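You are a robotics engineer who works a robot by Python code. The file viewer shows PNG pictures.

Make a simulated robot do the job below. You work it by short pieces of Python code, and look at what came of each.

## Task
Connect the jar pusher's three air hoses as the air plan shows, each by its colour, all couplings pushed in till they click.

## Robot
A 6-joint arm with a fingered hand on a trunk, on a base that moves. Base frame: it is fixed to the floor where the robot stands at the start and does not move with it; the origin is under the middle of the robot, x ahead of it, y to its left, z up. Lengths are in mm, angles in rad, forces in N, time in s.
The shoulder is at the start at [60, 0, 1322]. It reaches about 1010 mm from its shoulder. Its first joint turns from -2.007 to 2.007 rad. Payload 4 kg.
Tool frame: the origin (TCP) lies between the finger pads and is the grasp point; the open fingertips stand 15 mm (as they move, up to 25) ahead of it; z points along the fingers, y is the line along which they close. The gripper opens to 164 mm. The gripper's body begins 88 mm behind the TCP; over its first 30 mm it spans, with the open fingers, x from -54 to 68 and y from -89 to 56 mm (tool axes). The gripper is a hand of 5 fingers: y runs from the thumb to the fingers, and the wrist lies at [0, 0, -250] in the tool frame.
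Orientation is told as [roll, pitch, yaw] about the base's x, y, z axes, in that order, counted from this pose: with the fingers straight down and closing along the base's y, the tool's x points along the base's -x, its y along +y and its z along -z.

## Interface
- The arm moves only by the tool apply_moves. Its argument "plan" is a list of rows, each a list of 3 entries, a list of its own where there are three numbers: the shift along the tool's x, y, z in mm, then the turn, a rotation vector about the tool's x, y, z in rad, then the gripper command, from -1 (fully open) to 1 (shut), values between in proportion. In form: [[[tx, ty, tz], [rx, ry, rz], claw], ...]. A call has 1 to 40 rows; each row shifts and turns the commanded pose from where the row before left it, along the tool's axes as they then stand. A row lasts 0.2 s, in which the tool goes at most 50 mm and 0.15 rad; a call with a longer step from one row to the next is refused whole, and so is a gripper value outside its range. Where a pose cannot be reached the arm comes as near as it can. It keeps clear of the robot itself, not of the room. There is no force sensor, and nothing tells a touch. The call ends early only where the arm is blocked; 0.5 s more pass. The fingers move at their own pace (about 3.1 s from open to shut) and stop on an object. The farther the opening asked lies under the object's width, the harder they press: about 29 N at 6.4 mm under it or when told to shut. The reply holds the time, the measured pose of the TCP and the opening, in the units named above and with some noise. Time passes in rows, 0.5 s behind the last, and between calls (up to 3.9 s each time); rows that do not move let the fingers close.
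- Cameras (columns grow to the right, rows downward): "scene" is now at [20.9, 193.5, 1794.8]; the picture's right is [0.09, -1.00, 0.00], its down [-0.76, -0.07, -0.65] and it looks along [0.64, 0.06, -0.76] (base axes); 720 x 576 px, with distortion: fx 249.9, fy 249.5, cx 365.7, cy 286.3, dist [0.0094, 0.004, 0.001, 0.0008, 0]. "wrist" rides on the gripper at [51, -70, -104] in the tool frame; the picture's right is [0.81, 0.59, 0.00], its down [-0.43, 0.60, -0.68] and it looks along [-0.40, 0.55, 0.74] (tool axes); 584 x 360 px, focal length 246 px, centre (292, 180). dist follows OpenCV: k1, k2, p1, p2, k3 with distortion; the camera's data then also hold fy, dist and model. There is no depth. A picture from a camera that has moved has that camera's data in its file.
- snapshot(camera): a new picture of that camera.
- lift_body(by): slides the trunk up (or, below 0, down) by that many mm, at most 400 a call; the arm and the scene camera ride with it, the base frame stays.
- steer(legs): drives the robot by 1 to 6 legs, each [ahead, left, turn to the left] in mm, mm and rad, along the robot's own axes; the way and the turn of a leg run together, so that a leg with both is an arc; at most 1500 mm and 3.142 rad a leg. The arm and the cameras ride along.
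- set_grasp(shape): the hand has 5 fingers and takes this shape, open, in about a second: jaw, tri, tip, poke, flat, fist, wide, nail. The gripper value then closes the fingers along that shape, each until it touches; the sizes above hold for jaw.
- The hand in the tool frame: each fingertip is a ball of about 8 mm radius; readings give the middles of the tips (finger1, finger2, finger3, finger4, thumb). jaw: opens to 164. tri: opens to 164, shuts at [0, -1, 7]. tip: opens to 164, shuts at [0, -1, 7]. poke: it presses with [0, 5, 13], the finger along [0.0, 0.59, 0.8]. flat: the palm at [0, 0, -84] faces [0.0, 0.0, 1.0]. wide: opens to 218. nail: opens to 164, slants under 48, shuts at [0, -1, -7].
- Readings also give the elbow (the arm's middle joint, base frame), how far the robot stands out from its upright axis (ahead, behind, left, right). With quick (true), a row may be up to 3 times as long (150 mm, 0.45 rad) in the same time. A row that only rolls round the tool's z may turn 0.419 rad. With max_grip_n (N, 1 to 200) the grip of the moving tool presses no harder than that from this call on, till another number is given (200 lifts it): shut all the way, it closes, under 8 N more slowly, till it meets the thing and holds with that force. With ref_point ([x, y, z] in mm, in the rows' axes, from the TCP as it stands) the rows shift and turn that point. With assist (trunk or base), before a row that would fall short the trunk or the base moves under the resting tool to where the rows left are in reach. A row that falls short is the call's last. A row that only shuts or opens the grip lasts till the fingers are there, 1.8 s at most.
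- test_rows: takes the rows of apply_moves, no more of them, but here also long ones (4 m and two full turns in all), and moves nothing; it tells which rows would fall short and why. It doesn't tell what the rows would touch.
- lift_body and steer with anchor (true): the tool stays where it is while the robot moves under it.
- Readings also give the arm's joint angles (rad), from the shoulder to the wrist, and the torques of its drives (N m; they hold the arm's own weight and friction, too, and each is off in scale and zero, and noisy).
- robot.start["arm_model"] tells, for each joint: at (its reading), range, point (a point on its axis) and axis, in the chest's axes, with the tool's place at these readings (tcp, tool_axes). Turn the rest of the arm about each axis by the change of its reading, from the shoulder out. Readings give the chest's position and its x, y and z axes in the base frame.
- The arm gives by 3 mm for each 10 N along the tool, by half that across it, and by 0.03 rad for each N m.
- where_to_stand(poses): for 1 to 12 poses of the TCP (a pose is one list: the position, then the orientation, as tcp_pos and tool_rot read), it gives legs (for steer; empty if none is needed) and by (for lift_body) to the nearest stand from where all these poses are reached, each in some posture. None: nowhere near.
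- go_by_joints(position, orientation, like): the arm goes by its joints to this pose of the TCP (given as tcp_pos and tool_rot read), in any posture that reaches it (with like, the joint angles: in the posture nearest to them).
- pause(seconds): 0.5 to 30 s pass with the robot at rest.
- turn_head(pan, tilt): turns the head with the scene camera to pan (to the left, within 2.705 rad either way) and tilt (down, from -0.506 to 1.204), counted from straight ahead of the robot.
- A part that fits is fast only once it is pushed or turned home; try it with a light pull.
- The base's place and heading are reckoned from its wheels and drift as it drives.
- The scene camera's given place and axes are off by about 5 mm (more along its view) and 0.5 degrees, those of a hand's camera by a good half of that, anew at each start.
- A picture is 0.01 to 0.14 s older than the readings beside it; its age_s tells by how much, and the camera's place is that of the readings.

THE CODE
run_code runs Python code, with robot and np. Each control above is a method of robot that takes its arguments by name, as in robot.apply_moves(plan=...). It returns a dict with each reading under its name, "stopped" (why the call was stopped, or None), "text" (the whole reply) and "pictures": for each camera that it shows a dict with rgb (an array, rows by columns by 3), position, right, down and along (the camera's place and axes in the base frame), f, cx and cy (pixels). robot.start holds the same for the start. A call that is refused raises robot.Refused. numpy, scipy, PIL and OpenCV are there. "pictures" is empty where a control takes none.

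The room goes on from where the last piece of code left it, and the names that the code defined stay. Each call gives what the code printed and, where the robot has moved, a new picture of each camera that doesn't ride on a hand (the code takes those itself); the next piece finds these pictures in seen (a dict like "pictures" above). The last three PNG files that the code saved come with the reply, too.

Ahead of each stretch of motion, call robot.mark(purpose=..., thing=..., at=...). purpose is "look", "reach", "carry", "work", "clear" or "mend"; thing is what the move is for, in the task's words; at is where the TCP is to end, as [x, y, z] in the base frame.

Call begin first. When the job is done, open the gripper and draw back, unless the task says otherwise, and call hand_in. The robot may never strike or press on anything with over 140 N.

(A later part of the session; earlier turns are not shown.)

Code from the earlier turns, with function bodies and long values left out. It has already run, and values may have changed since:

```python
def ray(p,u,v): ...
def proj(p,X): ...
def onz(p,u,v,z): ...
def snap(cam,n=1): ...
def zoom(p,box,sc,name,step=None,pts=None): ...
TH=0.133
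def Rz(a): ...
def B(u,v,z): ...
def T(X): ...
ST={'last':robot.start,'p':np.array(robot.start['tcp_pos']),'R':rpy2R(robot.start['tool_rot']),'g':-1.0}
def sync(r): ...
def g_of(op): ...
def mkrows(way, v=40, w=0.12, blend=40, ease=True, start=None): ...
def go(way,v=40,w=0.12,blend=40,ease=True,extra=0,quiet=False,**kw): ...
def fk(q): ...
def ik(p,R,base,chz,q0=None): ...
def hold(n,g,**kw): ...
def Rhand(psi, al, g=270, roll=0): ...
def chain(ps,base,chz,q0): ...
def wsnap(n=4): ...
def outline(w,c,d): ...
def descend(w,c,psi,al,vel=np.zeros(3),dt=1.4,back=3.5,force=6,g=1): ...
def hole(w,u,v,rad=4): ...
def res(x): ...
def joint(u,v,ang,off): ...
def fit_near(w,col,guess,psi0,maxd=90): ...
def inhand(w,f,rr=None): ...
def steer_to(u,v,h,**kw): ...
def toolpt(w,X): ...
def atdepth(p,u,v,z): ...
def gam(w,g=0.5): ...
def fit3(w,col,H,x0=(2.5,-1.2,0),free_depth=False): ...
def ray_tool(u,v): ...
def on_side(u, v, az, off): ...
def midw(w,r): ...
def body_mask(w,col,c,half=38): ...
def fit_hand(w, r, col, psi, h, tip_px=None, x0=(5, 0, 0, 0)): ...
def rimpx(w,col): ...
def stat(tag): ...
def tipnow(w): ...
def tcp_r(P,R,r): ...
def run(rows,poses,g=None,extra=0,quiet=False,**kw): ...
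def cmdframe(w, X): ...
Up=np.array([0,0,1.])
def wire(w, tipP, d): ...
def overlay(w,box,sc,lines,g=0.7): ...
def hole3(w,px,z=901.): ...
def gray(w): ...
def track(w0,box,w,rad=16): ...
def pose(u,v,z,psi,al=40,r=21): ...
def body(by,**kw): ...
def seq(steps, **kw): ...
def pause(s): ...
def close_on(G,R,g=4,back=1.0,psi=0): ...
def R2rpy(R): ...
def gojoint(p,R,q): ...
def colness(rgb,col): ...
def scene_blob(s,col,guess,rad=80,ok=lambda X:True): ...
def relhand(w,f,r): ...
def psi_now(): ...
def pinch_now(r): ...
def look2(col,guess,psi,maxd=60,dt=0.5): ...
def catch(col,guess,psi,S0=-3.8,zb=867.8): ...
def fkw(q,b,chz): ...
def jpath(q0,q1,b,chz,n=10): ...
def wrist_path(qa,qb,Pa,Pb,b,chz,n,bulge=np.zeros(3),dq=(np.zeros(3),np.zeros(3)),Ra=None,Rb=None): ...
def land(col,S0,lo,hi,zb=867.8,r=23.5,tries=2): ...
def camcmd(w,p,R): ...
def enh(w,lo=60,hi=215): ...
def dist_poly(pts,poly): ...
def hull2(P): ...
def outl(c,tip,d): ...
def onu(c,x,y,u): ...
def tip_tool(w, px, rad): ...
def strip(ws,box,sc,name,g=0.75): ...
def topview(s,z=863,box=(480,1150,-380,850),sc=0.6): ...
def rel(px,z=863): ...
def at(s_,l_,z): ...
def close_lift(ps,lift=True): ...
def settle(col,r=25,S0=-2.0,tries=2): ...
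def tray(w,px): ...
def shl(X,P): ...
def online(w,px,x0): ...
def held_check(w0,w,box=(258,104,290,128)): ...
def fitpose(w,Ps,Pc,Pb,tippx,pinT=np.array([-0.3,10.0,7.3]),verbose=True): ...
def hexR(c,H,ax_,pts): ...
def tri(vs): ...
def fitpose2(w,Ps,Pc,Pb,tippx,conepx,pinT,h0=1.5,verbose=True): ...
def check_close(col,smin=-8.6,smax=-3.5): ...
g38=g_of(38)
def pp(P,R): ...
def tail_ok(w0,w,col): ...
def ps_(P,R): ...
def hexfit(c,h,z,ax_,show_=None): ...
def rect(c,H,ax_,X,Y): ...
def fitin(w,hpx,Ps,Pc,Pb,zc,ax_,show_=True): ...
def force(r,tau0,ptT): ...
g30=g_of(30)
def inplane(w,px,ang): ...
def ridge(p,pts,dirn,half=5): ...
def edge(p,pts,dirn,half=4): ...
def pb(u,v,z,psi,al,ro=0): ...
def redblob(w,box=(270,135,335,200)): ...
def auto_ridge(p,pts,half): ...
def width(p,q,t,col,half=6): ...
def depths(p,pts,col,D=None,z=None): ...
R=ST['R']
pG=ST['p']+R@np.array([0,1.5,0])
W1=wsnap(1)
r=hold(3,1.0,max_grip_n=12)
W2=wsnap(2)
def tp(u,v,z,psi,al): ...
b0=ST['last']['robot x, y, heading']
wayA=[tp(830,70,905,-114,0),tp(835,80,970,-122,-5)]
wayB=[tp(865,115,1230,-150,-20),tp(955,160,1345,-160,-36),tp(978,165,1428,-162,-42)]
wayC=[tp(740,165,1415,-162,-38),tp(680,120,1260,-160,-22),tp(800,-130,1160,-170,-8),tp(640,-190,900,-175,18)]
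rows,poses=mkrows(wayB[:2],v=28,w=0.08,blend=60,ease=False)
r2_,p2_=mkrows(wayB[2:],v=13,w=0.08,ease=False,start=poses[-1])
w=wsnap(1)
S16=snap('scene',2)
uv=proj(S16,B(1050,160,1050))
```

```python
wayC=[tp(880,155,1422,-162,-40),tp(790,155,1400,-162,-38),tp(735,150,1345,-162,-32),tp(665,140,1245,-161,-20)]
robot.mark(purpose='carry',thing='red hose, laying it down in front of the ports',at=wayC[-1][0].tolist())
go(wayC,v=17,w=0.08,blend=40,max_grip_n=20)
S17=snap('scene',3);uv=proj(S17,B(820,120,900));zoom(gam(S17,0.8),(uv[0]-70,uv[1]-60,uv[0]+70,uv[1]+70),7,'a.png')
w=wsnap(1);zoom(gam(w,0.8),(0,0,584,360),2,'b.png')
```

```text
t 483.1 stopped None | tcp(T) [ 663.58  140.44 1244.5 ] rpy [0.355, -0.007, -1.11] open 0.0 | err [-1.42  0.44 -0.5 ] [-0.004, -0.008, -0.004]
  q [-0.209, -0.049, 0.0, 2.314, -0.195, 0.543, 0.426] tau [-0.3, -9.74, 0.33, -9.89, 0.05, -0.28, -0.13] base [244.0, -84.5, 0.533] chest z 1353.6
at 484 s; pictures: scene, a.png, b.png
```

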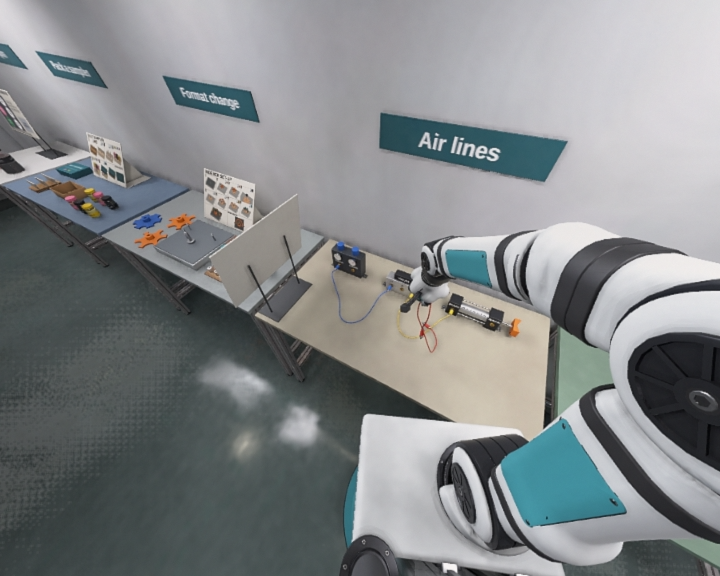

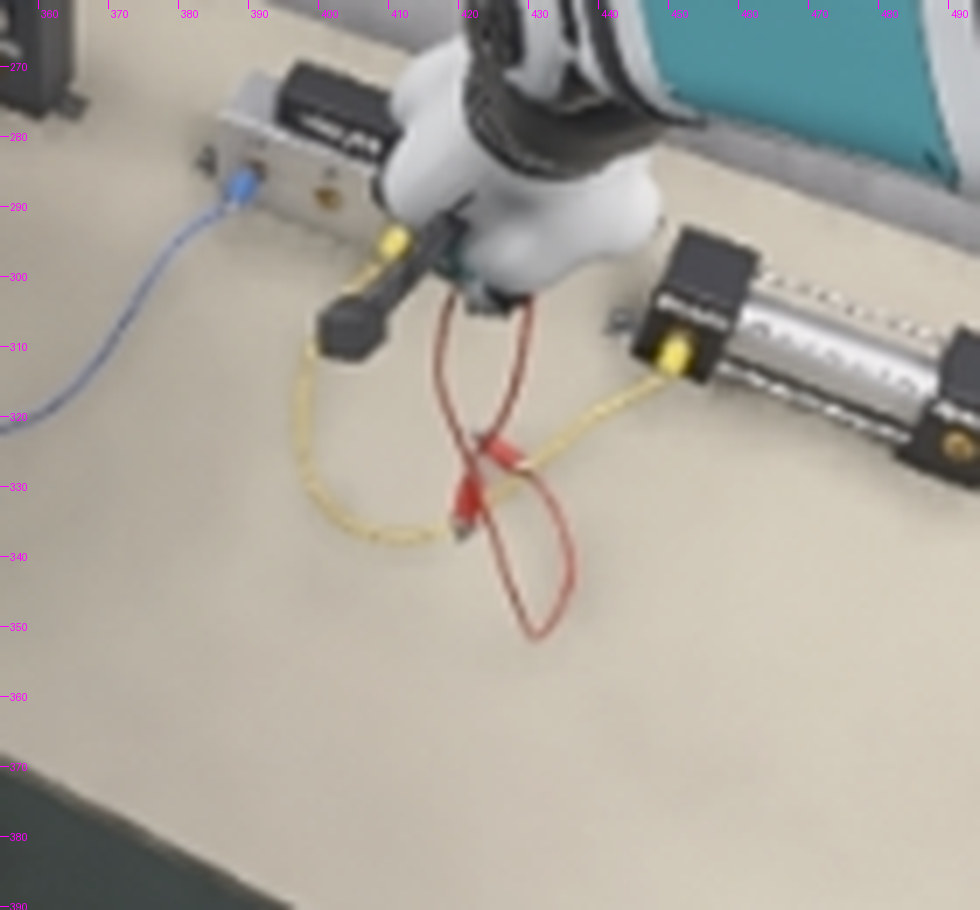

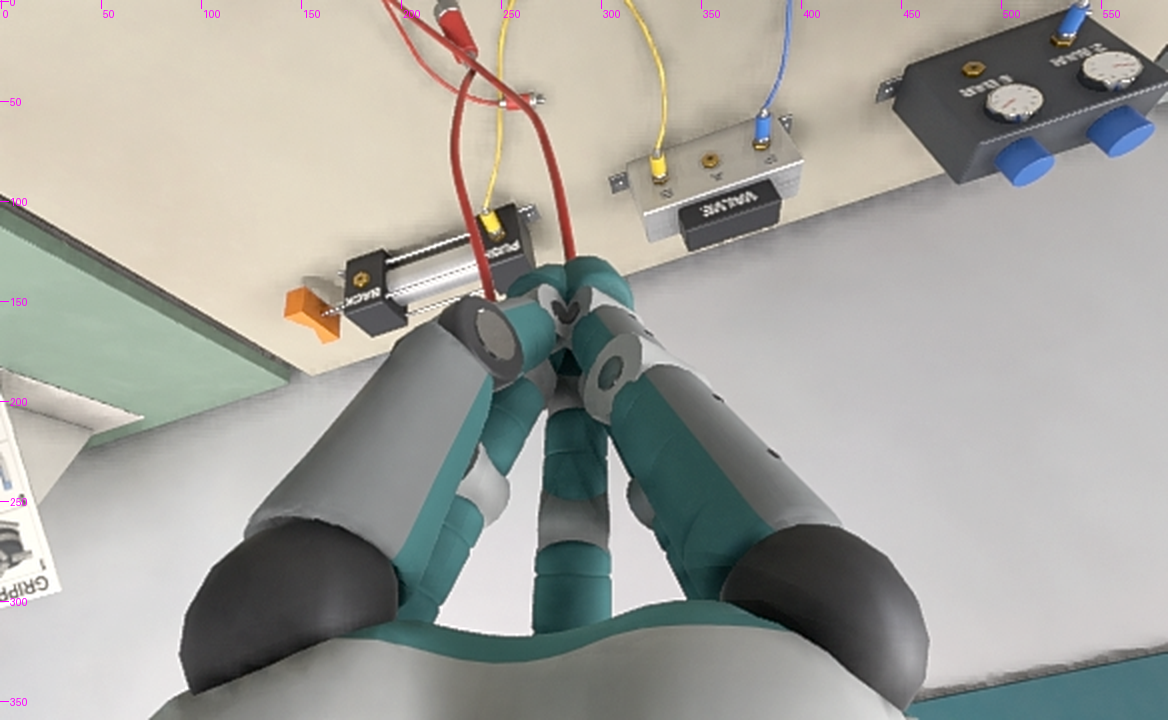

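```python
print('red2',T(onz(S17,425.7,324.8,868)).round(),T(onz(S17,422,322.5,866)).round(),T(onz(w,259,50,868)).round(),T(onz(w,271,49,866)).round())
wayD=[tp(640,-20,1295,-168,-10),tp(615,-150,1335,-172,-5)]
wayE=[tp(760,-220,1240,-174,-3),tp(850,-240,1150,-175,0),tp(830,-242,1115,-175,3),tp(590,-280,890,-180,22)]
for o in chain([(ST['p'],ST['R'])]+[(a,b_) for a,b_,_ in wayD+wayE],b0,1353.6,ST['last']['joint angles']): print(o)
robot.mark(purpose='carry',thing='red hose, laying it down in front of the ports',at=wayD[-1][0].tolist())
go(wayD,v=22,w=0.08,blend=40,max_grip_n=20)
S17=snap('scene',2);uv=proj(S17,B(720,-20,900));zoom(gam(S17,0.8),(uv[0]-70,uv[1]-70,uv[0]+70,uv[1]+60),7,'a.png')
w=wsnap(1);zoom(gam(w,0.8),(0,0,584,360),2,'b.png')
```

```text
red2 [822. 112. 868.] [827. 131. 866.] [824. 114. 868.] [832. 135. 866.]
([0.2, -0.26, 0.0, 2.34, 0.0, 0.89, -0.01], 'minlim', 0.06, 'jump', 0.06, 'err', 0, 'elbow', [234.0, -105.0, 1705.0], 'wrist', [598.0, -29.0, 1541.0])
([0.59, -0.32, 0.0, 2.28, 0.03, 1.1, -0.34], 'minlim', -0.01, 'jump', 0.04, 'err', 0, 'elbow', [211.0, -80.0, 1701.0], 'wrist', [593.0, -153.0, 1584.0])
([0.67, 0.25, 0.0, 1.93, 0.02, 0.92, -0.39], 'minlim', 0.05, 'jump', 0.05, 'err', 0, 'elbow', [405.0, -127.0, 1687.0], 'wrist', [747.0, -221.0, 1490.0])
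([0.65, 0.63, 0.0, 1.6, -0.0, 0.91, -0.34], 'minlim', 0.5, 'jump', 0.04, 'err', 0, 'elbow', [517.0, -154.0, 1616.0], 'wrist', [850.0, -240.0, 1400.0])
([0.66, 0.67, 0.0, 1.63, -0.02, 0.89, -0.33], 'minlim', 0.5, 'jump', 0.0, 'err', 0, 'elbow', [527.0, -158.0, 1606.0], 'wrist', [843.0, -241.0, 1365.0])
([0.84, 1.01, 0.0, 1.93, -0.3, 0.58, -0.16], 'minlim', 0.56, 'jump', 0.05, 'err', 0, 'elbow', [574.0, -229.0, 1510.0], 'wrist', [684.0, -280.0, 1122.0])
t 486.5 stopped None | tcp(T) [ 630.34  -66.58 1307.3 ] rpy [0.15, -0.003, -1.254] open 0.0 | err [ 15.34  83.42 -27.7 ] [0.015, -0.061, 0.044]
  q [0.339, -0.311, 0.0, 2.347, 0.023, 0.956, -0.138] tau [0.36, -6.16, 0.48, -10.61, -0.02, -0.07, -0.12] base [244.0, -84.5, 0.533] chest z 1354.1
at 487 s; pictures: scene, a.png, b.png
```

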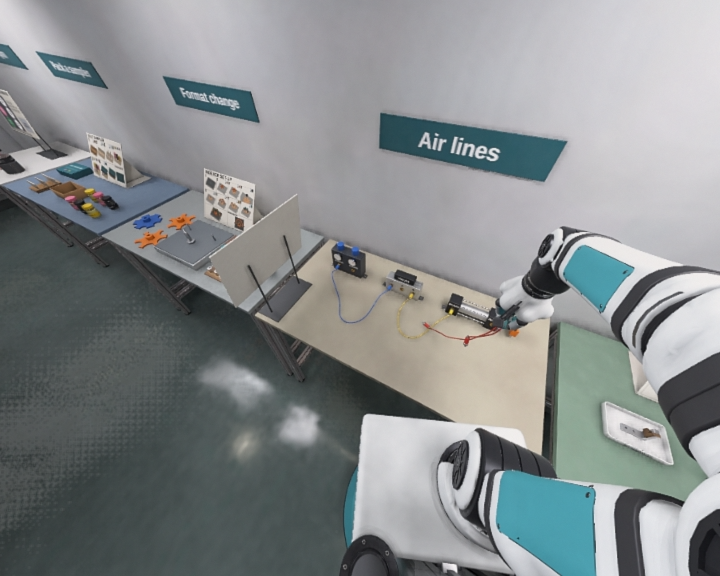

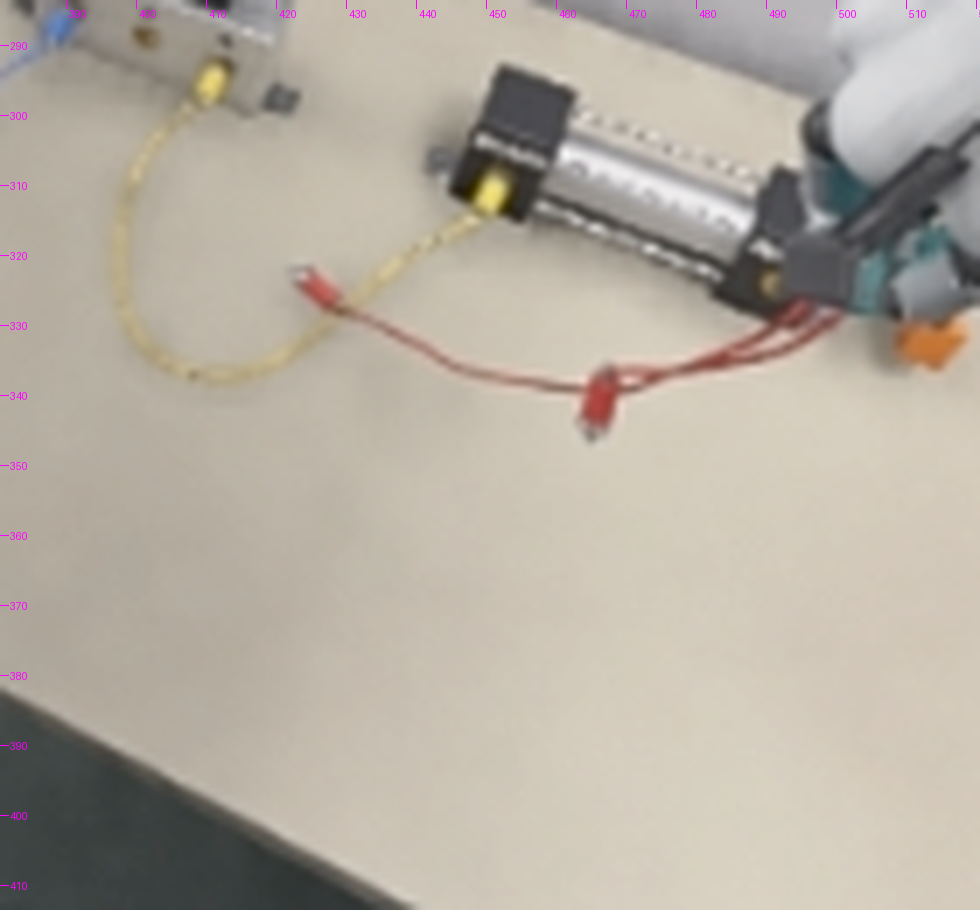

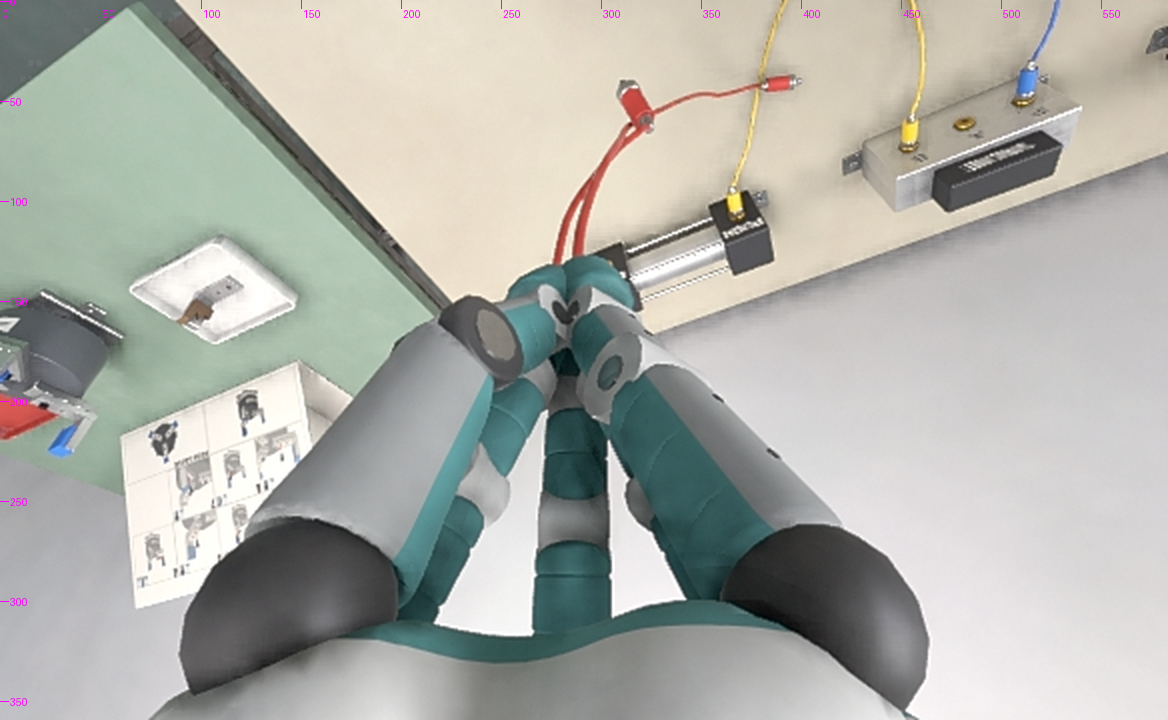

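```python
print(ST['last']['text'][:500]); sync(ST['last'])
wayD=[tp(660,-150,1302,-171,-6),tp(655,-245,1298,-173,-4)]
for o in chain([(ST['p'],ST['R'])]+[(a,b_) for a,b_,_ in wayD],b0,1353.6,ST['last']['joint angles']): print(o)
robot.mark(purpose='carry',thing='red hose, laying it down in front of the ports',at=wayD[-1][0].tolist())
go(wayD,v=22,w=0.08,blend=40,max_grip_n=20)
S17=snap('scene',2);uv=proj(S17,B(720,-50,900));zoom(gam(S17,0.8),(uv[0]-80,uv[1]-70,uv[0]+80,uv[1]+60),7,'a.png')
w=wsnap(1);zoom(gam(w,0.8),(0,0,584,360),2,'b.png')
```

```text
time_s: 486.5
tcp_pos: [633.6, 17.6, 1307.3]
tool_rot: [0.15, -0.003, -1.254]
opening: 0.0
shape: jaw
fingertips: [[5.9, -6.7, 10.8], [4.1, 1.4, 9.5], [-2.3, 5.9, 9.9], [-7.7, -3.0, 10.9], [0.5, -6.9, 9.6]]
joint angles: [0.339, -0.311, 0.0, 2.347, 0.023, 0.956, -0.138]
joint torques: [0.36, -6.16, 0.48, -10.61, -0.02, -0.07, -0.12]
elbow: [226.5, -65.2, 1703.6]
out of reach, approached as far as the arm can: row 12 (row 12: joint 2 at its end (1 is at the shoulder); short by 23.0 mm and 0.017 r
([0.57, -0.17, 0.0, 2.23, 0.04, 0.98, -0.35], 'minlim', 0.02, 'jump', 0.02, 'err', 0, 'elbow', [265.0, -91.0, 1708.0], 'wrist', [634.0, -154.0, 1551.0])
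([0.81, -0.08, 0.0, 2.15, 0.04, 1.01, -0.55], 'minlim', 0.15, 'jump', 0.02, 'err', 0, 'elbow', [296.0, -99.0, 1709.0], 'wrist', [638.0, -247.0, 1547.0])
t 490.1 stopped None | tcp(T) [ 654.82 -243.28 1298.6 ] rpy [0.063, 0.002, -1.313] open 0.0 | err [-0.18  1.72  0.6 ] [0.0, 0.007, 0.003]
  q [0.81, -0.075, 0.0, 2.15, 0.038, 1.014, -0.555] tau [-0.45, -9.4, 0.29, -10.42, 0.02, -0.02, -0.05] base [244.0, -84.5, 0.533] chest z 1353.7
at 491 s; pictures: scene, a.png, b.png
```

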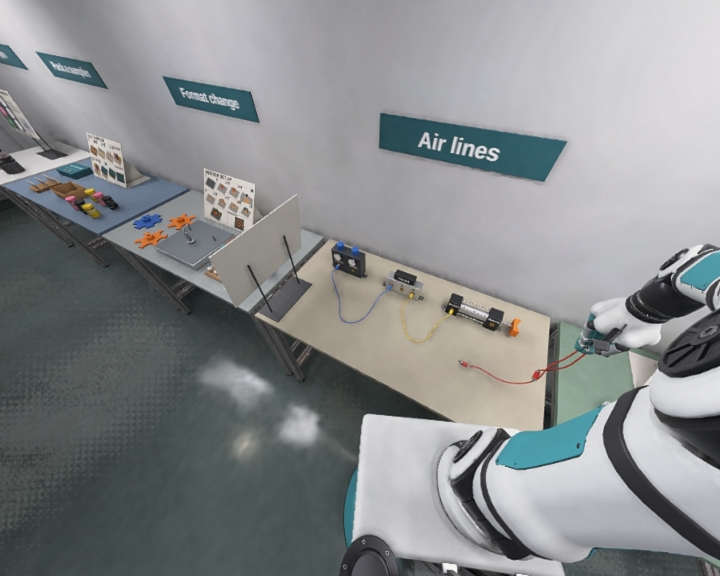

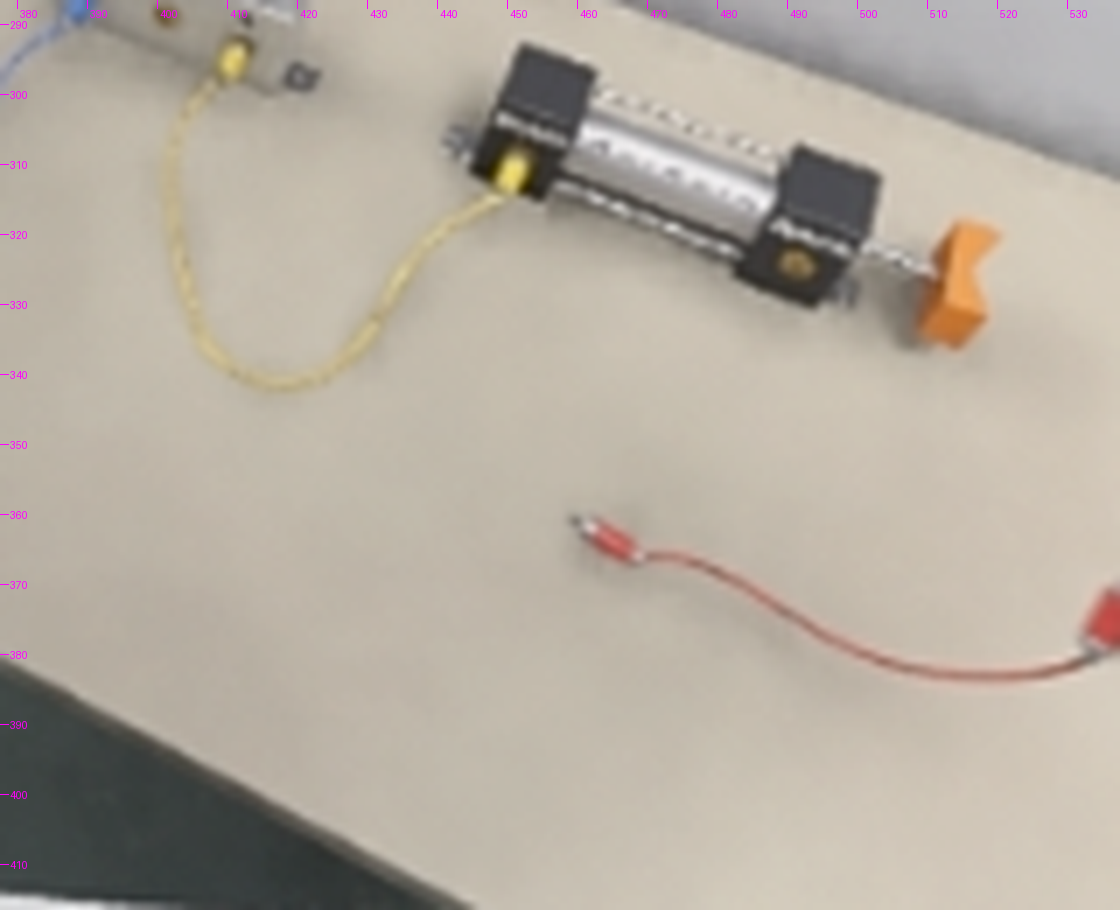

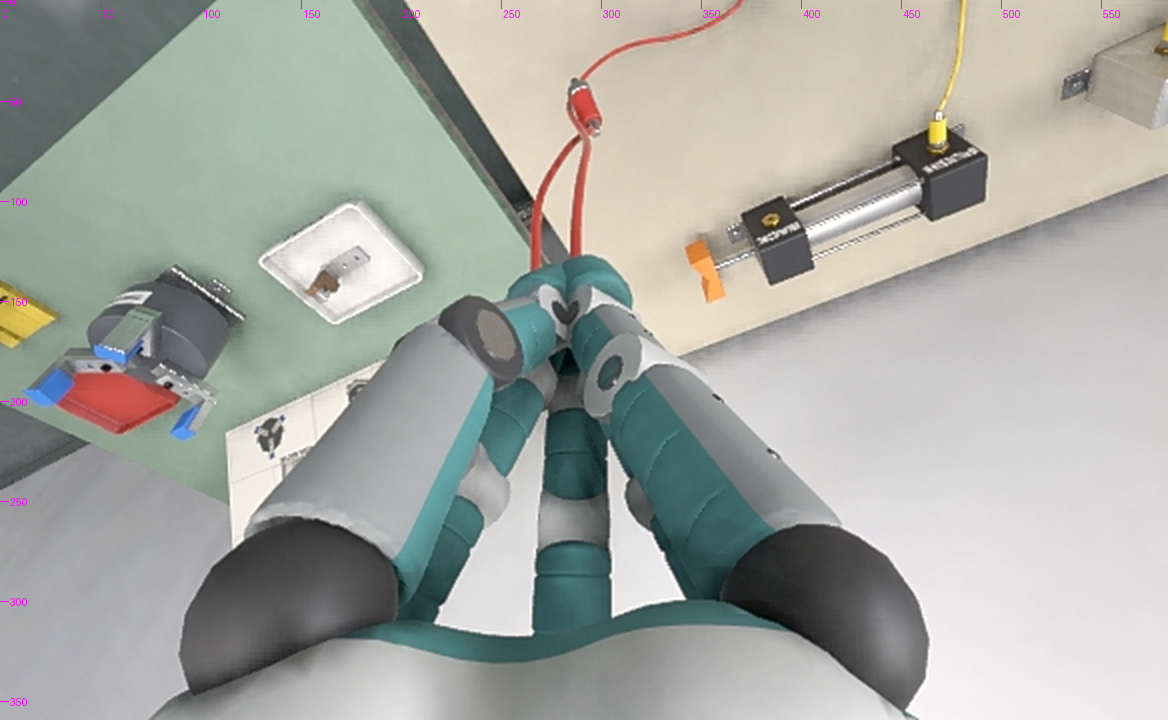

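```python
def tri2(c1,p1,c2,p2):
    o1,d1=ray(c1,*p1);o2,d2=ray(c2,*p2);t=np.linalg.lstsq(np.stack([d1,-d2],1),o2-o1,rcond=None)[0];return (o1+d1*t[0]+o2+d2*t[1])/2
print('red1 tip',T(tri2(w,(286.5,41),S17,(533.5-2,380))).round(),'tail',T(tri2(w,(297.5,65),S17,(538-2,370))).round(),'tcp',T(ST['p']).round())
print('red2',T(onz(S17,465-2,364,866)).round(),T(onz(S17,459.8-2,361,866)).round())
wayE=[tp(700,-285,1215,-235,3),tp(860,-180,1165,-315,18)]
wayF=[tp(800,-192,1125,-335,24),tp(720,-208,1075,-345,30),tp(650,-222,1000,-347,34),tp(605,-232,895,-347,36)]
for o in chain([(ST['p'],ST['R'])]+[(a,b_) for a,b_,_ in wayE+wayF],b0,1353.6,ST['last']['joint angles']): print(o)
```

```text
red1 tip [ 663. -243. 1054.] tail [ 685. -241. 1081.] tcp [ 655. -245. 1298.]
red2 [720. -79. 866.] [722. -57. 866.]
([0.85, 0.26, 0.0, 1.98, 0.03, 0.95, 0.5], 'minlim', 0.27, 'jump', 0.1, 'err', 0, 'elbow', [400.0, -149.0, 1685.0], 'wrist', [707.0, -296.0, 1465.0])
([0.66, 0.52, 0.0, 1.77, 0.41, 0.73, 1.8], 'minlim', 0.47, 'jump', 0.13, 'err', 0, 'elbow', [487.0, -149.0, 1640.0], 'wrist', [805.0, -235.0, 1403.0])
([0.72, 0.42, 0.0, 2.1, 0.77, 0.41, 1.7], 'minlim', 0.46, 'jump', 0.05, 'err', 0, 'elbow', [455.0, -151.0, 1660.0], 'wrist', [708.0, -235.0, 1353.0])
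([0.84, 0.42, 0.0, 2.39, 1.81, 0.34, 0.68], 'minlim', 0.17, 'jump', 0.11, 'err', 0, 'elbow', [446.0, -169.0, 1661.0], 'wrist', [599.0, -240.0, 1292.0])
([1.01, 0.65, 0.0, 2.5, 2.32, 0.6, -0.01], 'minlim', 0.06, 'jump', 0.09, 'err', 0, 'elbow', [485.0, -234.0, 1612.0], 'wrist', [514.0, -253.0, 1207.0])
([1.17, 1.05, 0.0, 2.38, 2.4, 0.82, -0.34], 'minlim', 0.07, 'jump', 0.04, 'err', 0, 'elbow', [518.0, -320.0, 1496.0], 'wrist', [462.0, -265.0, 1097.0])
at 491 s; pictures: none, as the robot has not moved
```

```python
wayE=[tp(705,-285,1205,-235,3),tp(872,-178,1135,-300,16)]
wayF=[tp(862,-178,1103,-305,17),tp(775,-195,1080,-312,20),tp(700,-212,1040,-315,23),tp(645,-225,980,-315,24),tp(615,-232,890,-315,24)]
ch=chain([(ST['p'],ST['R'])]+[(a,b_) for a,b_,_ in wayE+wayF],b0,1353.6,ST['last']['joint angles'])
for o in ch: print(o)
assert min(o[2] for o in ch)>0.1 and max(o[4] for o in ch)<0.2
robot.mark(purpose='carry',thing='red hose, laying it down in front of the ports',at=wayF[-1][0].tolist())
rows,poses=mkrows(wayE,v=22,w=0.135,blend=40);r2_,p2_=mkrows(wayF,v=20,w=0.1,blend=25,start=poses[-1])
run(rows+r2_,poses+p2_,max_grip_n=20)
S18=snap('scene',3);uv=proj(S18,B(740,-180,880));zoom(gam(S18,0.8),(uv[0]-80,uv[1]-65,uv[0]+80,uv[1]+65),7,'a.png')
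w=wsnap(2);zoom(gam(w,0.8),(0,0,584,360),2,'b.png')
```

```text
([0.84, 0.28, 0.0, 1.98, 0.03, 0.93, 0.5], 'minlim', 0.27, 'jump', 0.1, 'err', 0, 'elbow', [408.0, -152.0, 1682.0], 'wrist', [712.0, -296.0, 1455.0])
([0.65, 0.64, 0.0, 1.65, 0.38, 0.81, 1.58], 'minlim', 0.48, 'jump', 0.1, 'err', 0, 'elbow', [519.0, -155.0, 1614.0], 'wrist', [837.0, -238.0, 1375.0])
([0.66, 0.66, 0.0, 1.72, 0.44, 0.7, 1.59], 'minlim', 0.62, 'jump', 0.01, 'err', 0, 'elbow', [524.0, -158.0, 1608.0], 'wrist', [820.0, -238.0, 1342.0])
([0.76, 0.54, 0.0, 2.04, 0.68, 0.53, 1.36], 'minlim', 0.53, 'jump', 0.03, 'err', 0, 'elbow', [486.0, -170.0, 1636.0], 'wrist', [718.0, -259.0, 1315.0])
([0.9, 0.54, 0.0, 2.24, 1.05, 0.45, 0.88], 'minlim', 0.32, 'jump', 0.05, 'err', 0, 'elbow', [475.0, -197.0, 1636.0], 'wrist', [631.0, -281.0, 1270.0])
([1.01, 0.69, 0.0, 2.31, 1.4, 0.42, 0.37], 'minlim', 0.26, 'jump', 0.05, 'err', 0, 'elbow', [492.0, -240.0, 1602.0], 'wrist', [573.0, -297.0, 1208.0])
([1.08, 0.96, 0.0, 2.22, 1.77, 0.42, -0.11], 'minlim', 0.26, 'jump', 0.05, 'err', 0, 'elbow', [526.0, -291.0, 1524.0], 'wrist', [543.0, -304.0, 1118.0])
t 500.3 stopped None | tcp(T) [ 613.4  -232.39  889.6 ] rpy [-0.411, -0.004, 2.489] open 0.0 | err [-1.6  -0.39 -0.4 ] [-0.004, 0.008, -0.0]
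  q [1.089, 0.958, 0.0, 2.231, 1.766, 0.419, -0.112] tau [-0.39, -19.06, 0.53, -1.56, 0.13, 0.48, -0.15] base [244.0, -84.5, 0.533] chest z 1352.6
at 500 s; pictures: scene, a.png, b.png
```

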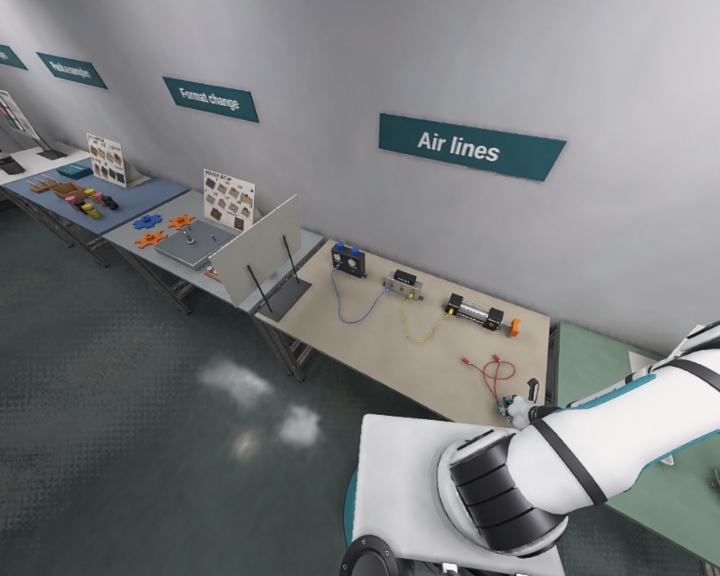

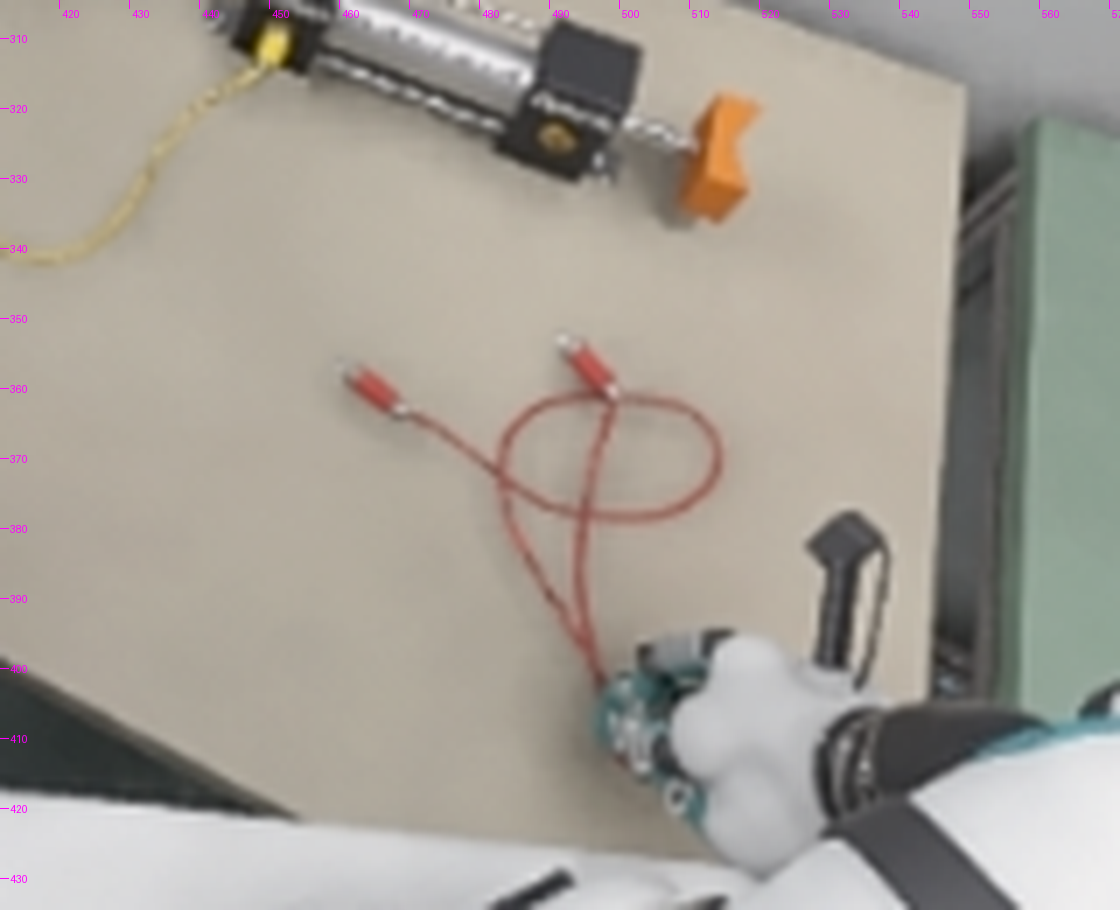

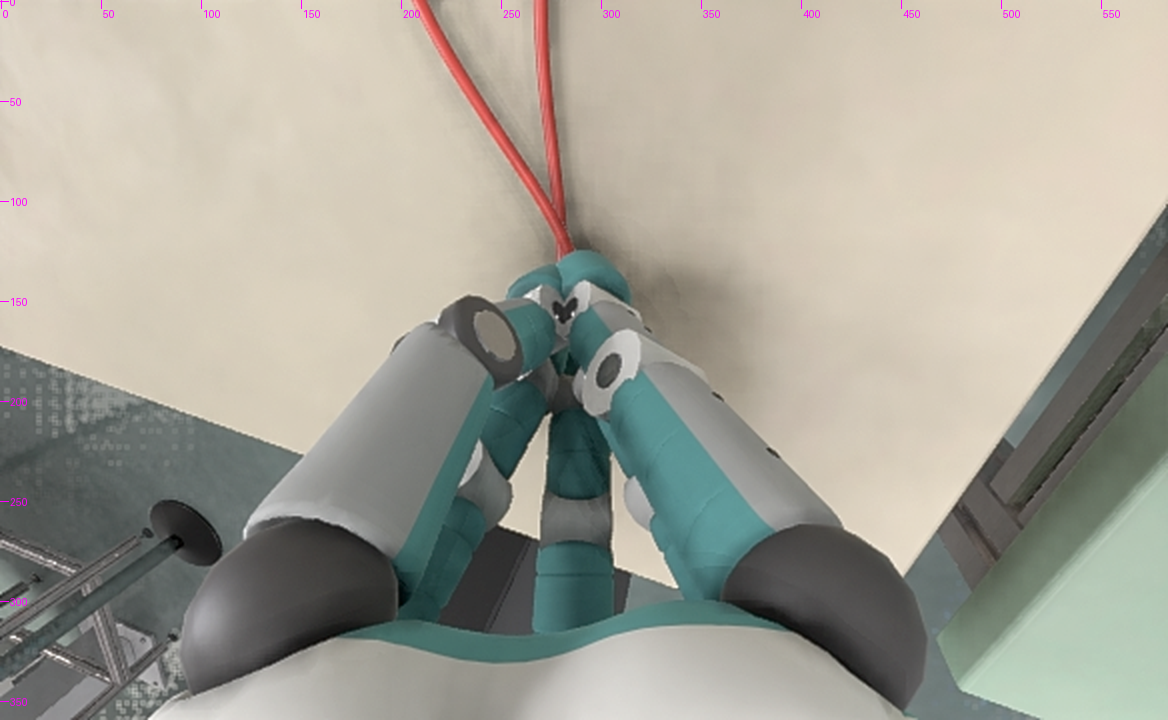

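```python
print('red1',T(onz(S18,496-2,357.3,867)).round(),T(onz(S18,492-2,353,867)).round(),'red2',T(onz(S18,464.5-2,360,866)).round(),T(onz(S18,459.5-2,356.5,866)).round())
bA=[*B(330,80,0)[:2],TH-0.1];bB=[*B(290,430,0)[:2],TH-0.1]
ws=[pb(765,-235,930,58,40),pb(795,-195,867,58,40),pb(850,-135,905,15,48),pb(915,-128,905,-1,52),pb(720,-90,867,65,40),pb(760,-40,940,45,44)]
q0=ik(ws[0][0],ws[0][1],bA,1353,[0.5,1,0,2,1.3,0.8,0])[0];print(q0.round(2))
for o in chain([(a,b_) for a,b_,_ in ws],bA,1353,q0): print(o)
ws=[pb(800,200,950,30,46),pb(860,283,905,3,50),pb(915,283,905,-1,52)]
q0=ik(ws[0][0],ws[0][1],bB,1353,[0.5,1,0,2,1.9,0.8,0])[0]
for o in chain([(a,b_) for a,b_,_ in ws],bB,1353,q0): print('A',o)
# where the hand must be now so that the drive leaves it at the look pose
pl,Rl,_=pb(762,-228,945,58,38);Rr=Rz(b0[2]-bA[2]);ppre=Rr@(pl-[bA[0],bA[1],0])+[b0[0],b0[1],0];Rpre=Rr@Rl;print(T(ppre))
p0=ST['p'].copy()
robot.mark(purpose='clear',thing='red hose',at=(p0+Up*55).tolist())
seq([(p0-Up*3,None,g38),(p0-Up*4,None,g38),(p0-Up*2,None,g38),(p0+Up*8,None,g38),(p0+Up*25,None,g38)],max_grip_n=30,quiet=True)
W1=wsnap(1);zoom(gam(W1,0.8),(150,0,420,300),3,'c.png')
```

```text
red1 [ 806. -182.  867.] [ 818. -165.  867.] red2 [736. -74. 866.] [741. -52. 866.]
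[0.88 1.07 0.   1.66 0.82 0.94 0.48]
([0.79, 1.21, 0.0, 1.6, 0.94, 0.86, 0.43], 'minlim', 0.49, 'jump', 0.01, 'err', 0, 'elbow', [606.0, -193.0, 1442.0], 'wrist', [713.0, -324.0, 1073.0])
([0.63, 1.07, 0.0, 2.03, 2.12, 0.81, 0.05], 'minlim', 0.53, 'jump', 0.12, 'err', 0, 'elbow', [633.0, -144.0, 1490.0], 'wrist', [676.0, -181.0, 1088.0])
([0.43, 1.1, 0.0, 2.0, 2.61, 0.87, 0.03], 'minlim', 0.25, 'jump', 0.05, 'err', 0, 'elbow', [675.0, -96.0, 1477.0], 'wrist', [723.0, -124.0, 1075.0])
([0.75, 1.12, 0.0, 1.95, 1.08, 0.73, 0.1], 'minlim', 0.4, 'jump', 0.15, 'err', 0, 'elbow', [609.0, -177.0, 1474.0], 'wrist', [655.0, -228.0, 1073.0])
([0.64, 0.91, 0.0, 2.23, 1.61, 0.77, 0.0], 'minlim', 0.34, 'jump', 0.05, 'err', 0, 'elbow', [611.0, -131.0, 1539.0], 'wrist', [641.0, -157.0, 1135.0])
A ([0.33, 1.08, 0.0, 2.09, 2.67, 0.89, -0.02], 'minlim', 0.19, 'jump', 0.1, 'err', 0, 'elbow', [647.0, 286.0, 1487.0], 'wrist', [674.0, 274.0, 1082.0])
A ([0.25, 1.11, 0.0, 1.97, 2.79, 0.85, 0.03], 'minlim', 0.07, 'jump', 0.01, 'err', 0, 'elbow', [661.0, 309.0, 1476.0], 'wrist', [723.0, 287.0, 1075.0])
[ 757.12 -170.89  959.59]
at 502 s; pictures: scene, c.png
```

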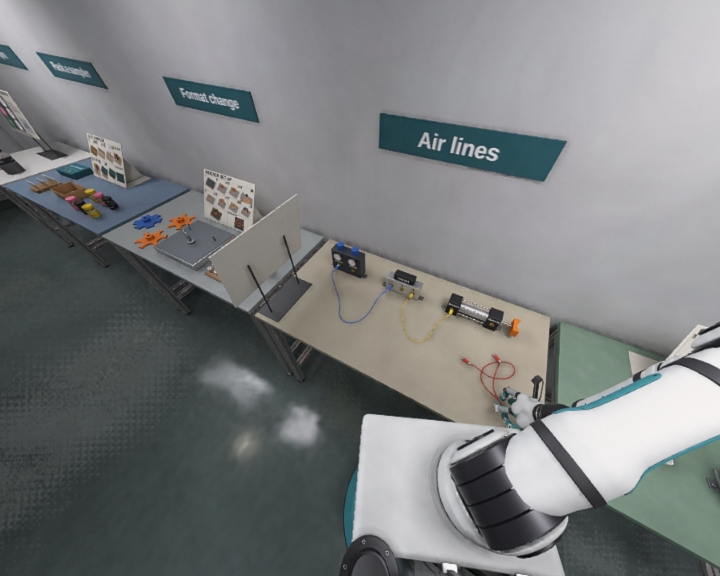

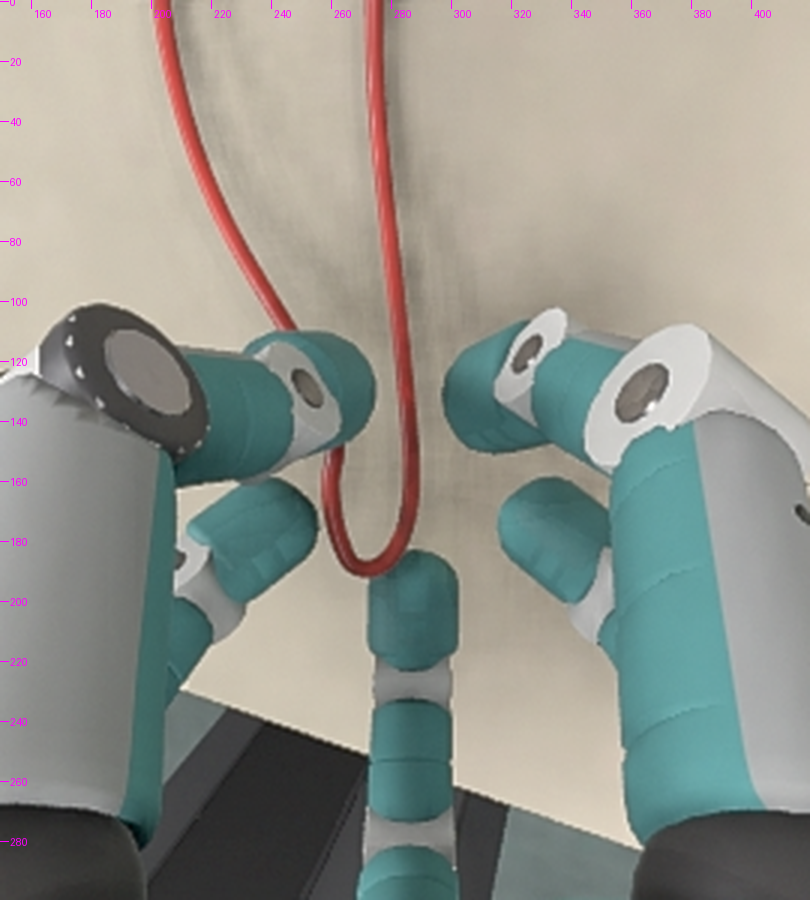

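```python
THING='first red hose coupling'
robot.mark(purpose='reach',thing=THING,at=pl.tolist())
go([(ST['p']+Up*35+B(25,8,0),Rhand(50,27),None),(ppre,Rpre,g30)],v=35,w=0.13,blend=20,quiet=True)
r=steer_to(330,80,-0.1)
w=wsnap(4);Wl=w;zoom(gam(w,0.8),(100,0,480,300),3.2,'b.png')
S19=snap('scene',4);uv=proj(S19,B(780,-130,880));zoom(gam(S19,0.8),(uv[0]-80,uv[1]-65,uv[0]+80,uv[1]+65),7,'a.png')
```

```text
t 506.3 stopped None | tcp(T) [ 766.33 -213.71  957.6 ] rpy [-0.66, -0.008, 2.724] open 29.4 | err [-0.8   1.52 -1.99] [0.0, 0.009, 0.002]
  q [0.864, 1.0, 0.0, 1.735, 0.808, 0.892, 0.492] tau [-0.2, -23.35, 0.33, -5.28, 0.39, 0.68, -0.12] base [315.7, 125.6, 0.039] chest z 1353.4
  base(T) [329.57  82.63   0.  ] -0.094
at 506 s; pictures: scene, b.png, a.png
```

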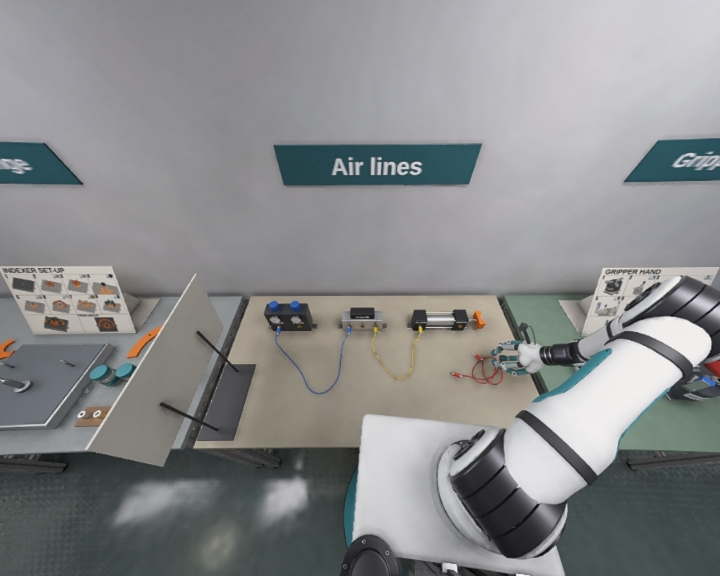

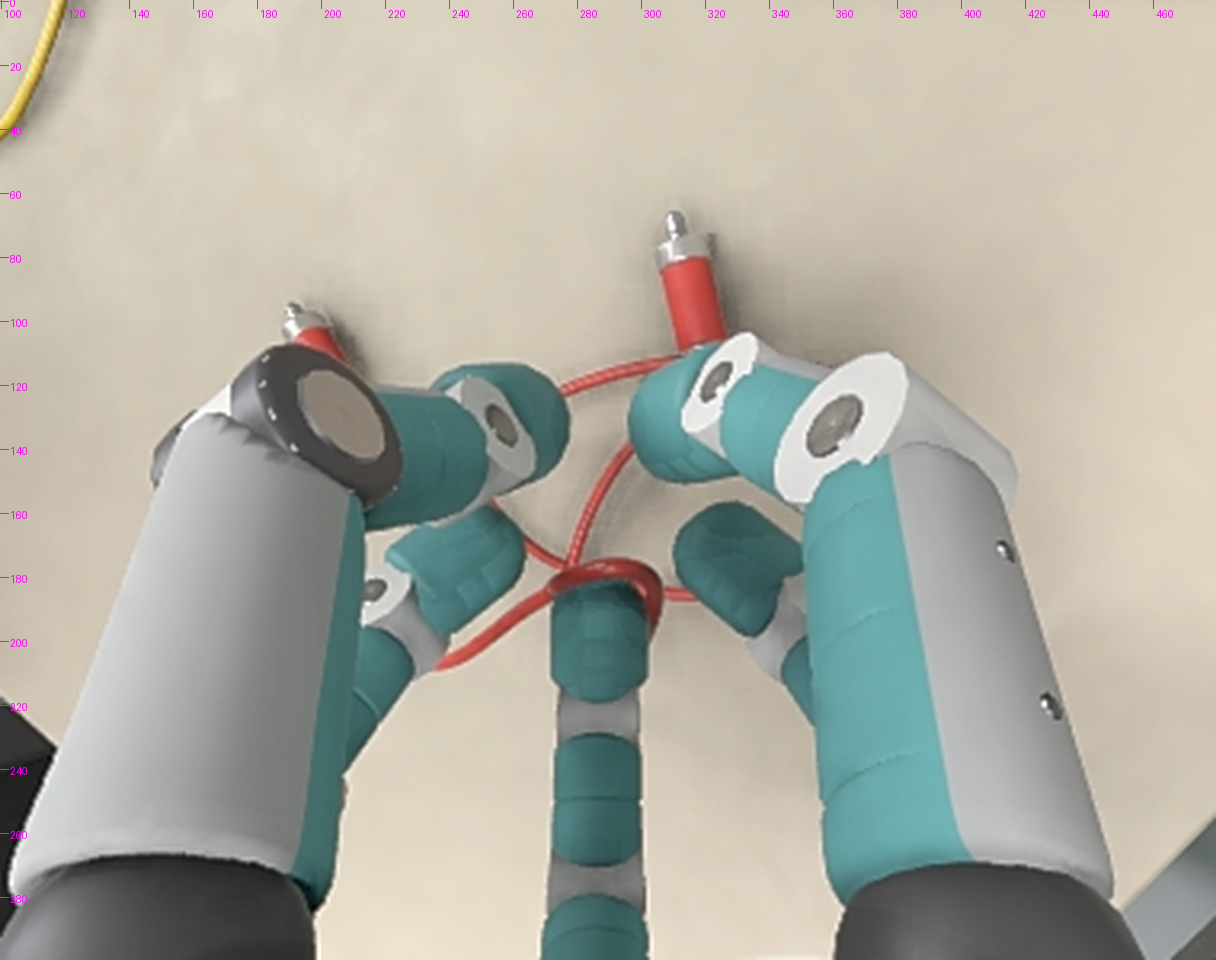

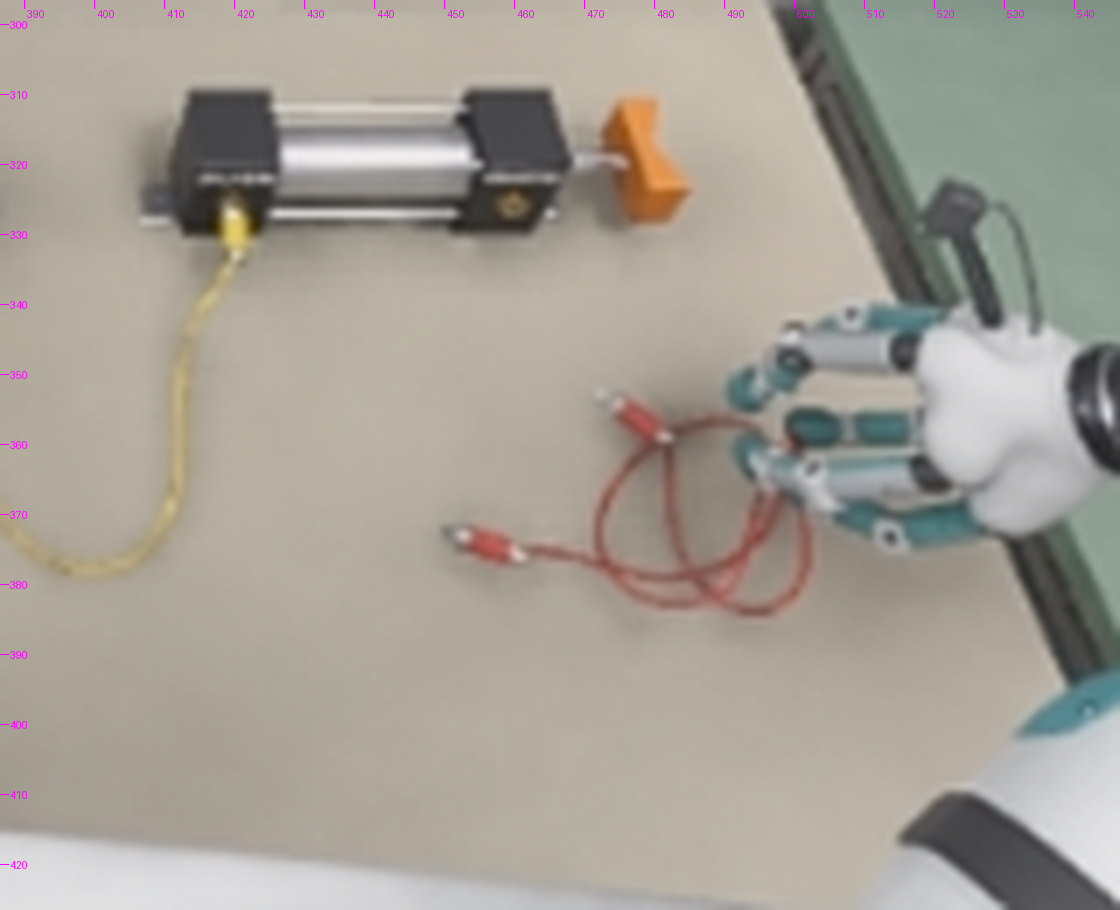

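```python
way=[tp(700,-250,930,52,32),tp(640,-275,895,48,22),tp(605,-295,890,46,14)]
for o in chain([(ST['p'],ST['R'])]+[(a,b_) for a,b_,_ in way],ST['last']['robot x, y, heading'],1353.4,ST['last']['joint angles']): print(o)
robot.mark(purpose='mend',thing='red hose hooked on a finger',at=way[-1][0].tolist())
go([(a,b_,g_of(44)) for a,b_,_ in way],v=22,w=0.1,blend=25)
w=wsnap(3);zoom(gam(w,0.8),(0,0,584,360),2,'b.png')
S19=snap('scene',4);uv=proj(S19,B(720,-180,880));zoom(gam(S19,0.8),(uv[0]-70,uv[1]-55,uv[0]+70,uv[1]+55),8,'a.png')
```

```text
([0.99, 1.0, 0.0, 1.8, 0.79, 0.75, 0.46], 'minlim', 0.53, 'jump', 0.01, 'err', 0, 'elbow', [538.0, -204.0, 1511.0], 'wrist', [618.0, -354.0, 1142.0])
([1.05, 1.01, 0.0, 1.87, 0.73, 0.54, 0.48], 'minlim', 0.68, 'jump', 0.02, 'err', 0, 'elbow', [519.0, -215.0, 1507.0], 'wrist', [577.0, -345.0, 1127.0])
([1.08, 0.99, 0.0, 1.91, 0.6, 0.4, 0.6], 'minlim', 0.65, 'jump', 0.01, 'err', 0, 'elbow', [510.0, -215.0, 1516.0], 'wrist', [563.0, -338.0, 1133.0])
t 509.2 stopped None | tcp(T) [ 603.37 -294.51  888.8 ] rpy [-0.243, -0.005, 2.513] open 43.3 | err [-1.63  0.49 -1.2 ] [0.002, 0.005, 0.006]
  q [1.08, 0.983, 0.0, 1.929, 0.595, 0.398, 0.59] tau [-0.63, -21.68, 0.04, -4.22, 0.04, 0.32, -0.05] base [315.7, 125.6, 0.041] chest z 1353.5
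at 509 s; pictures: scene, b.png, a.png
```

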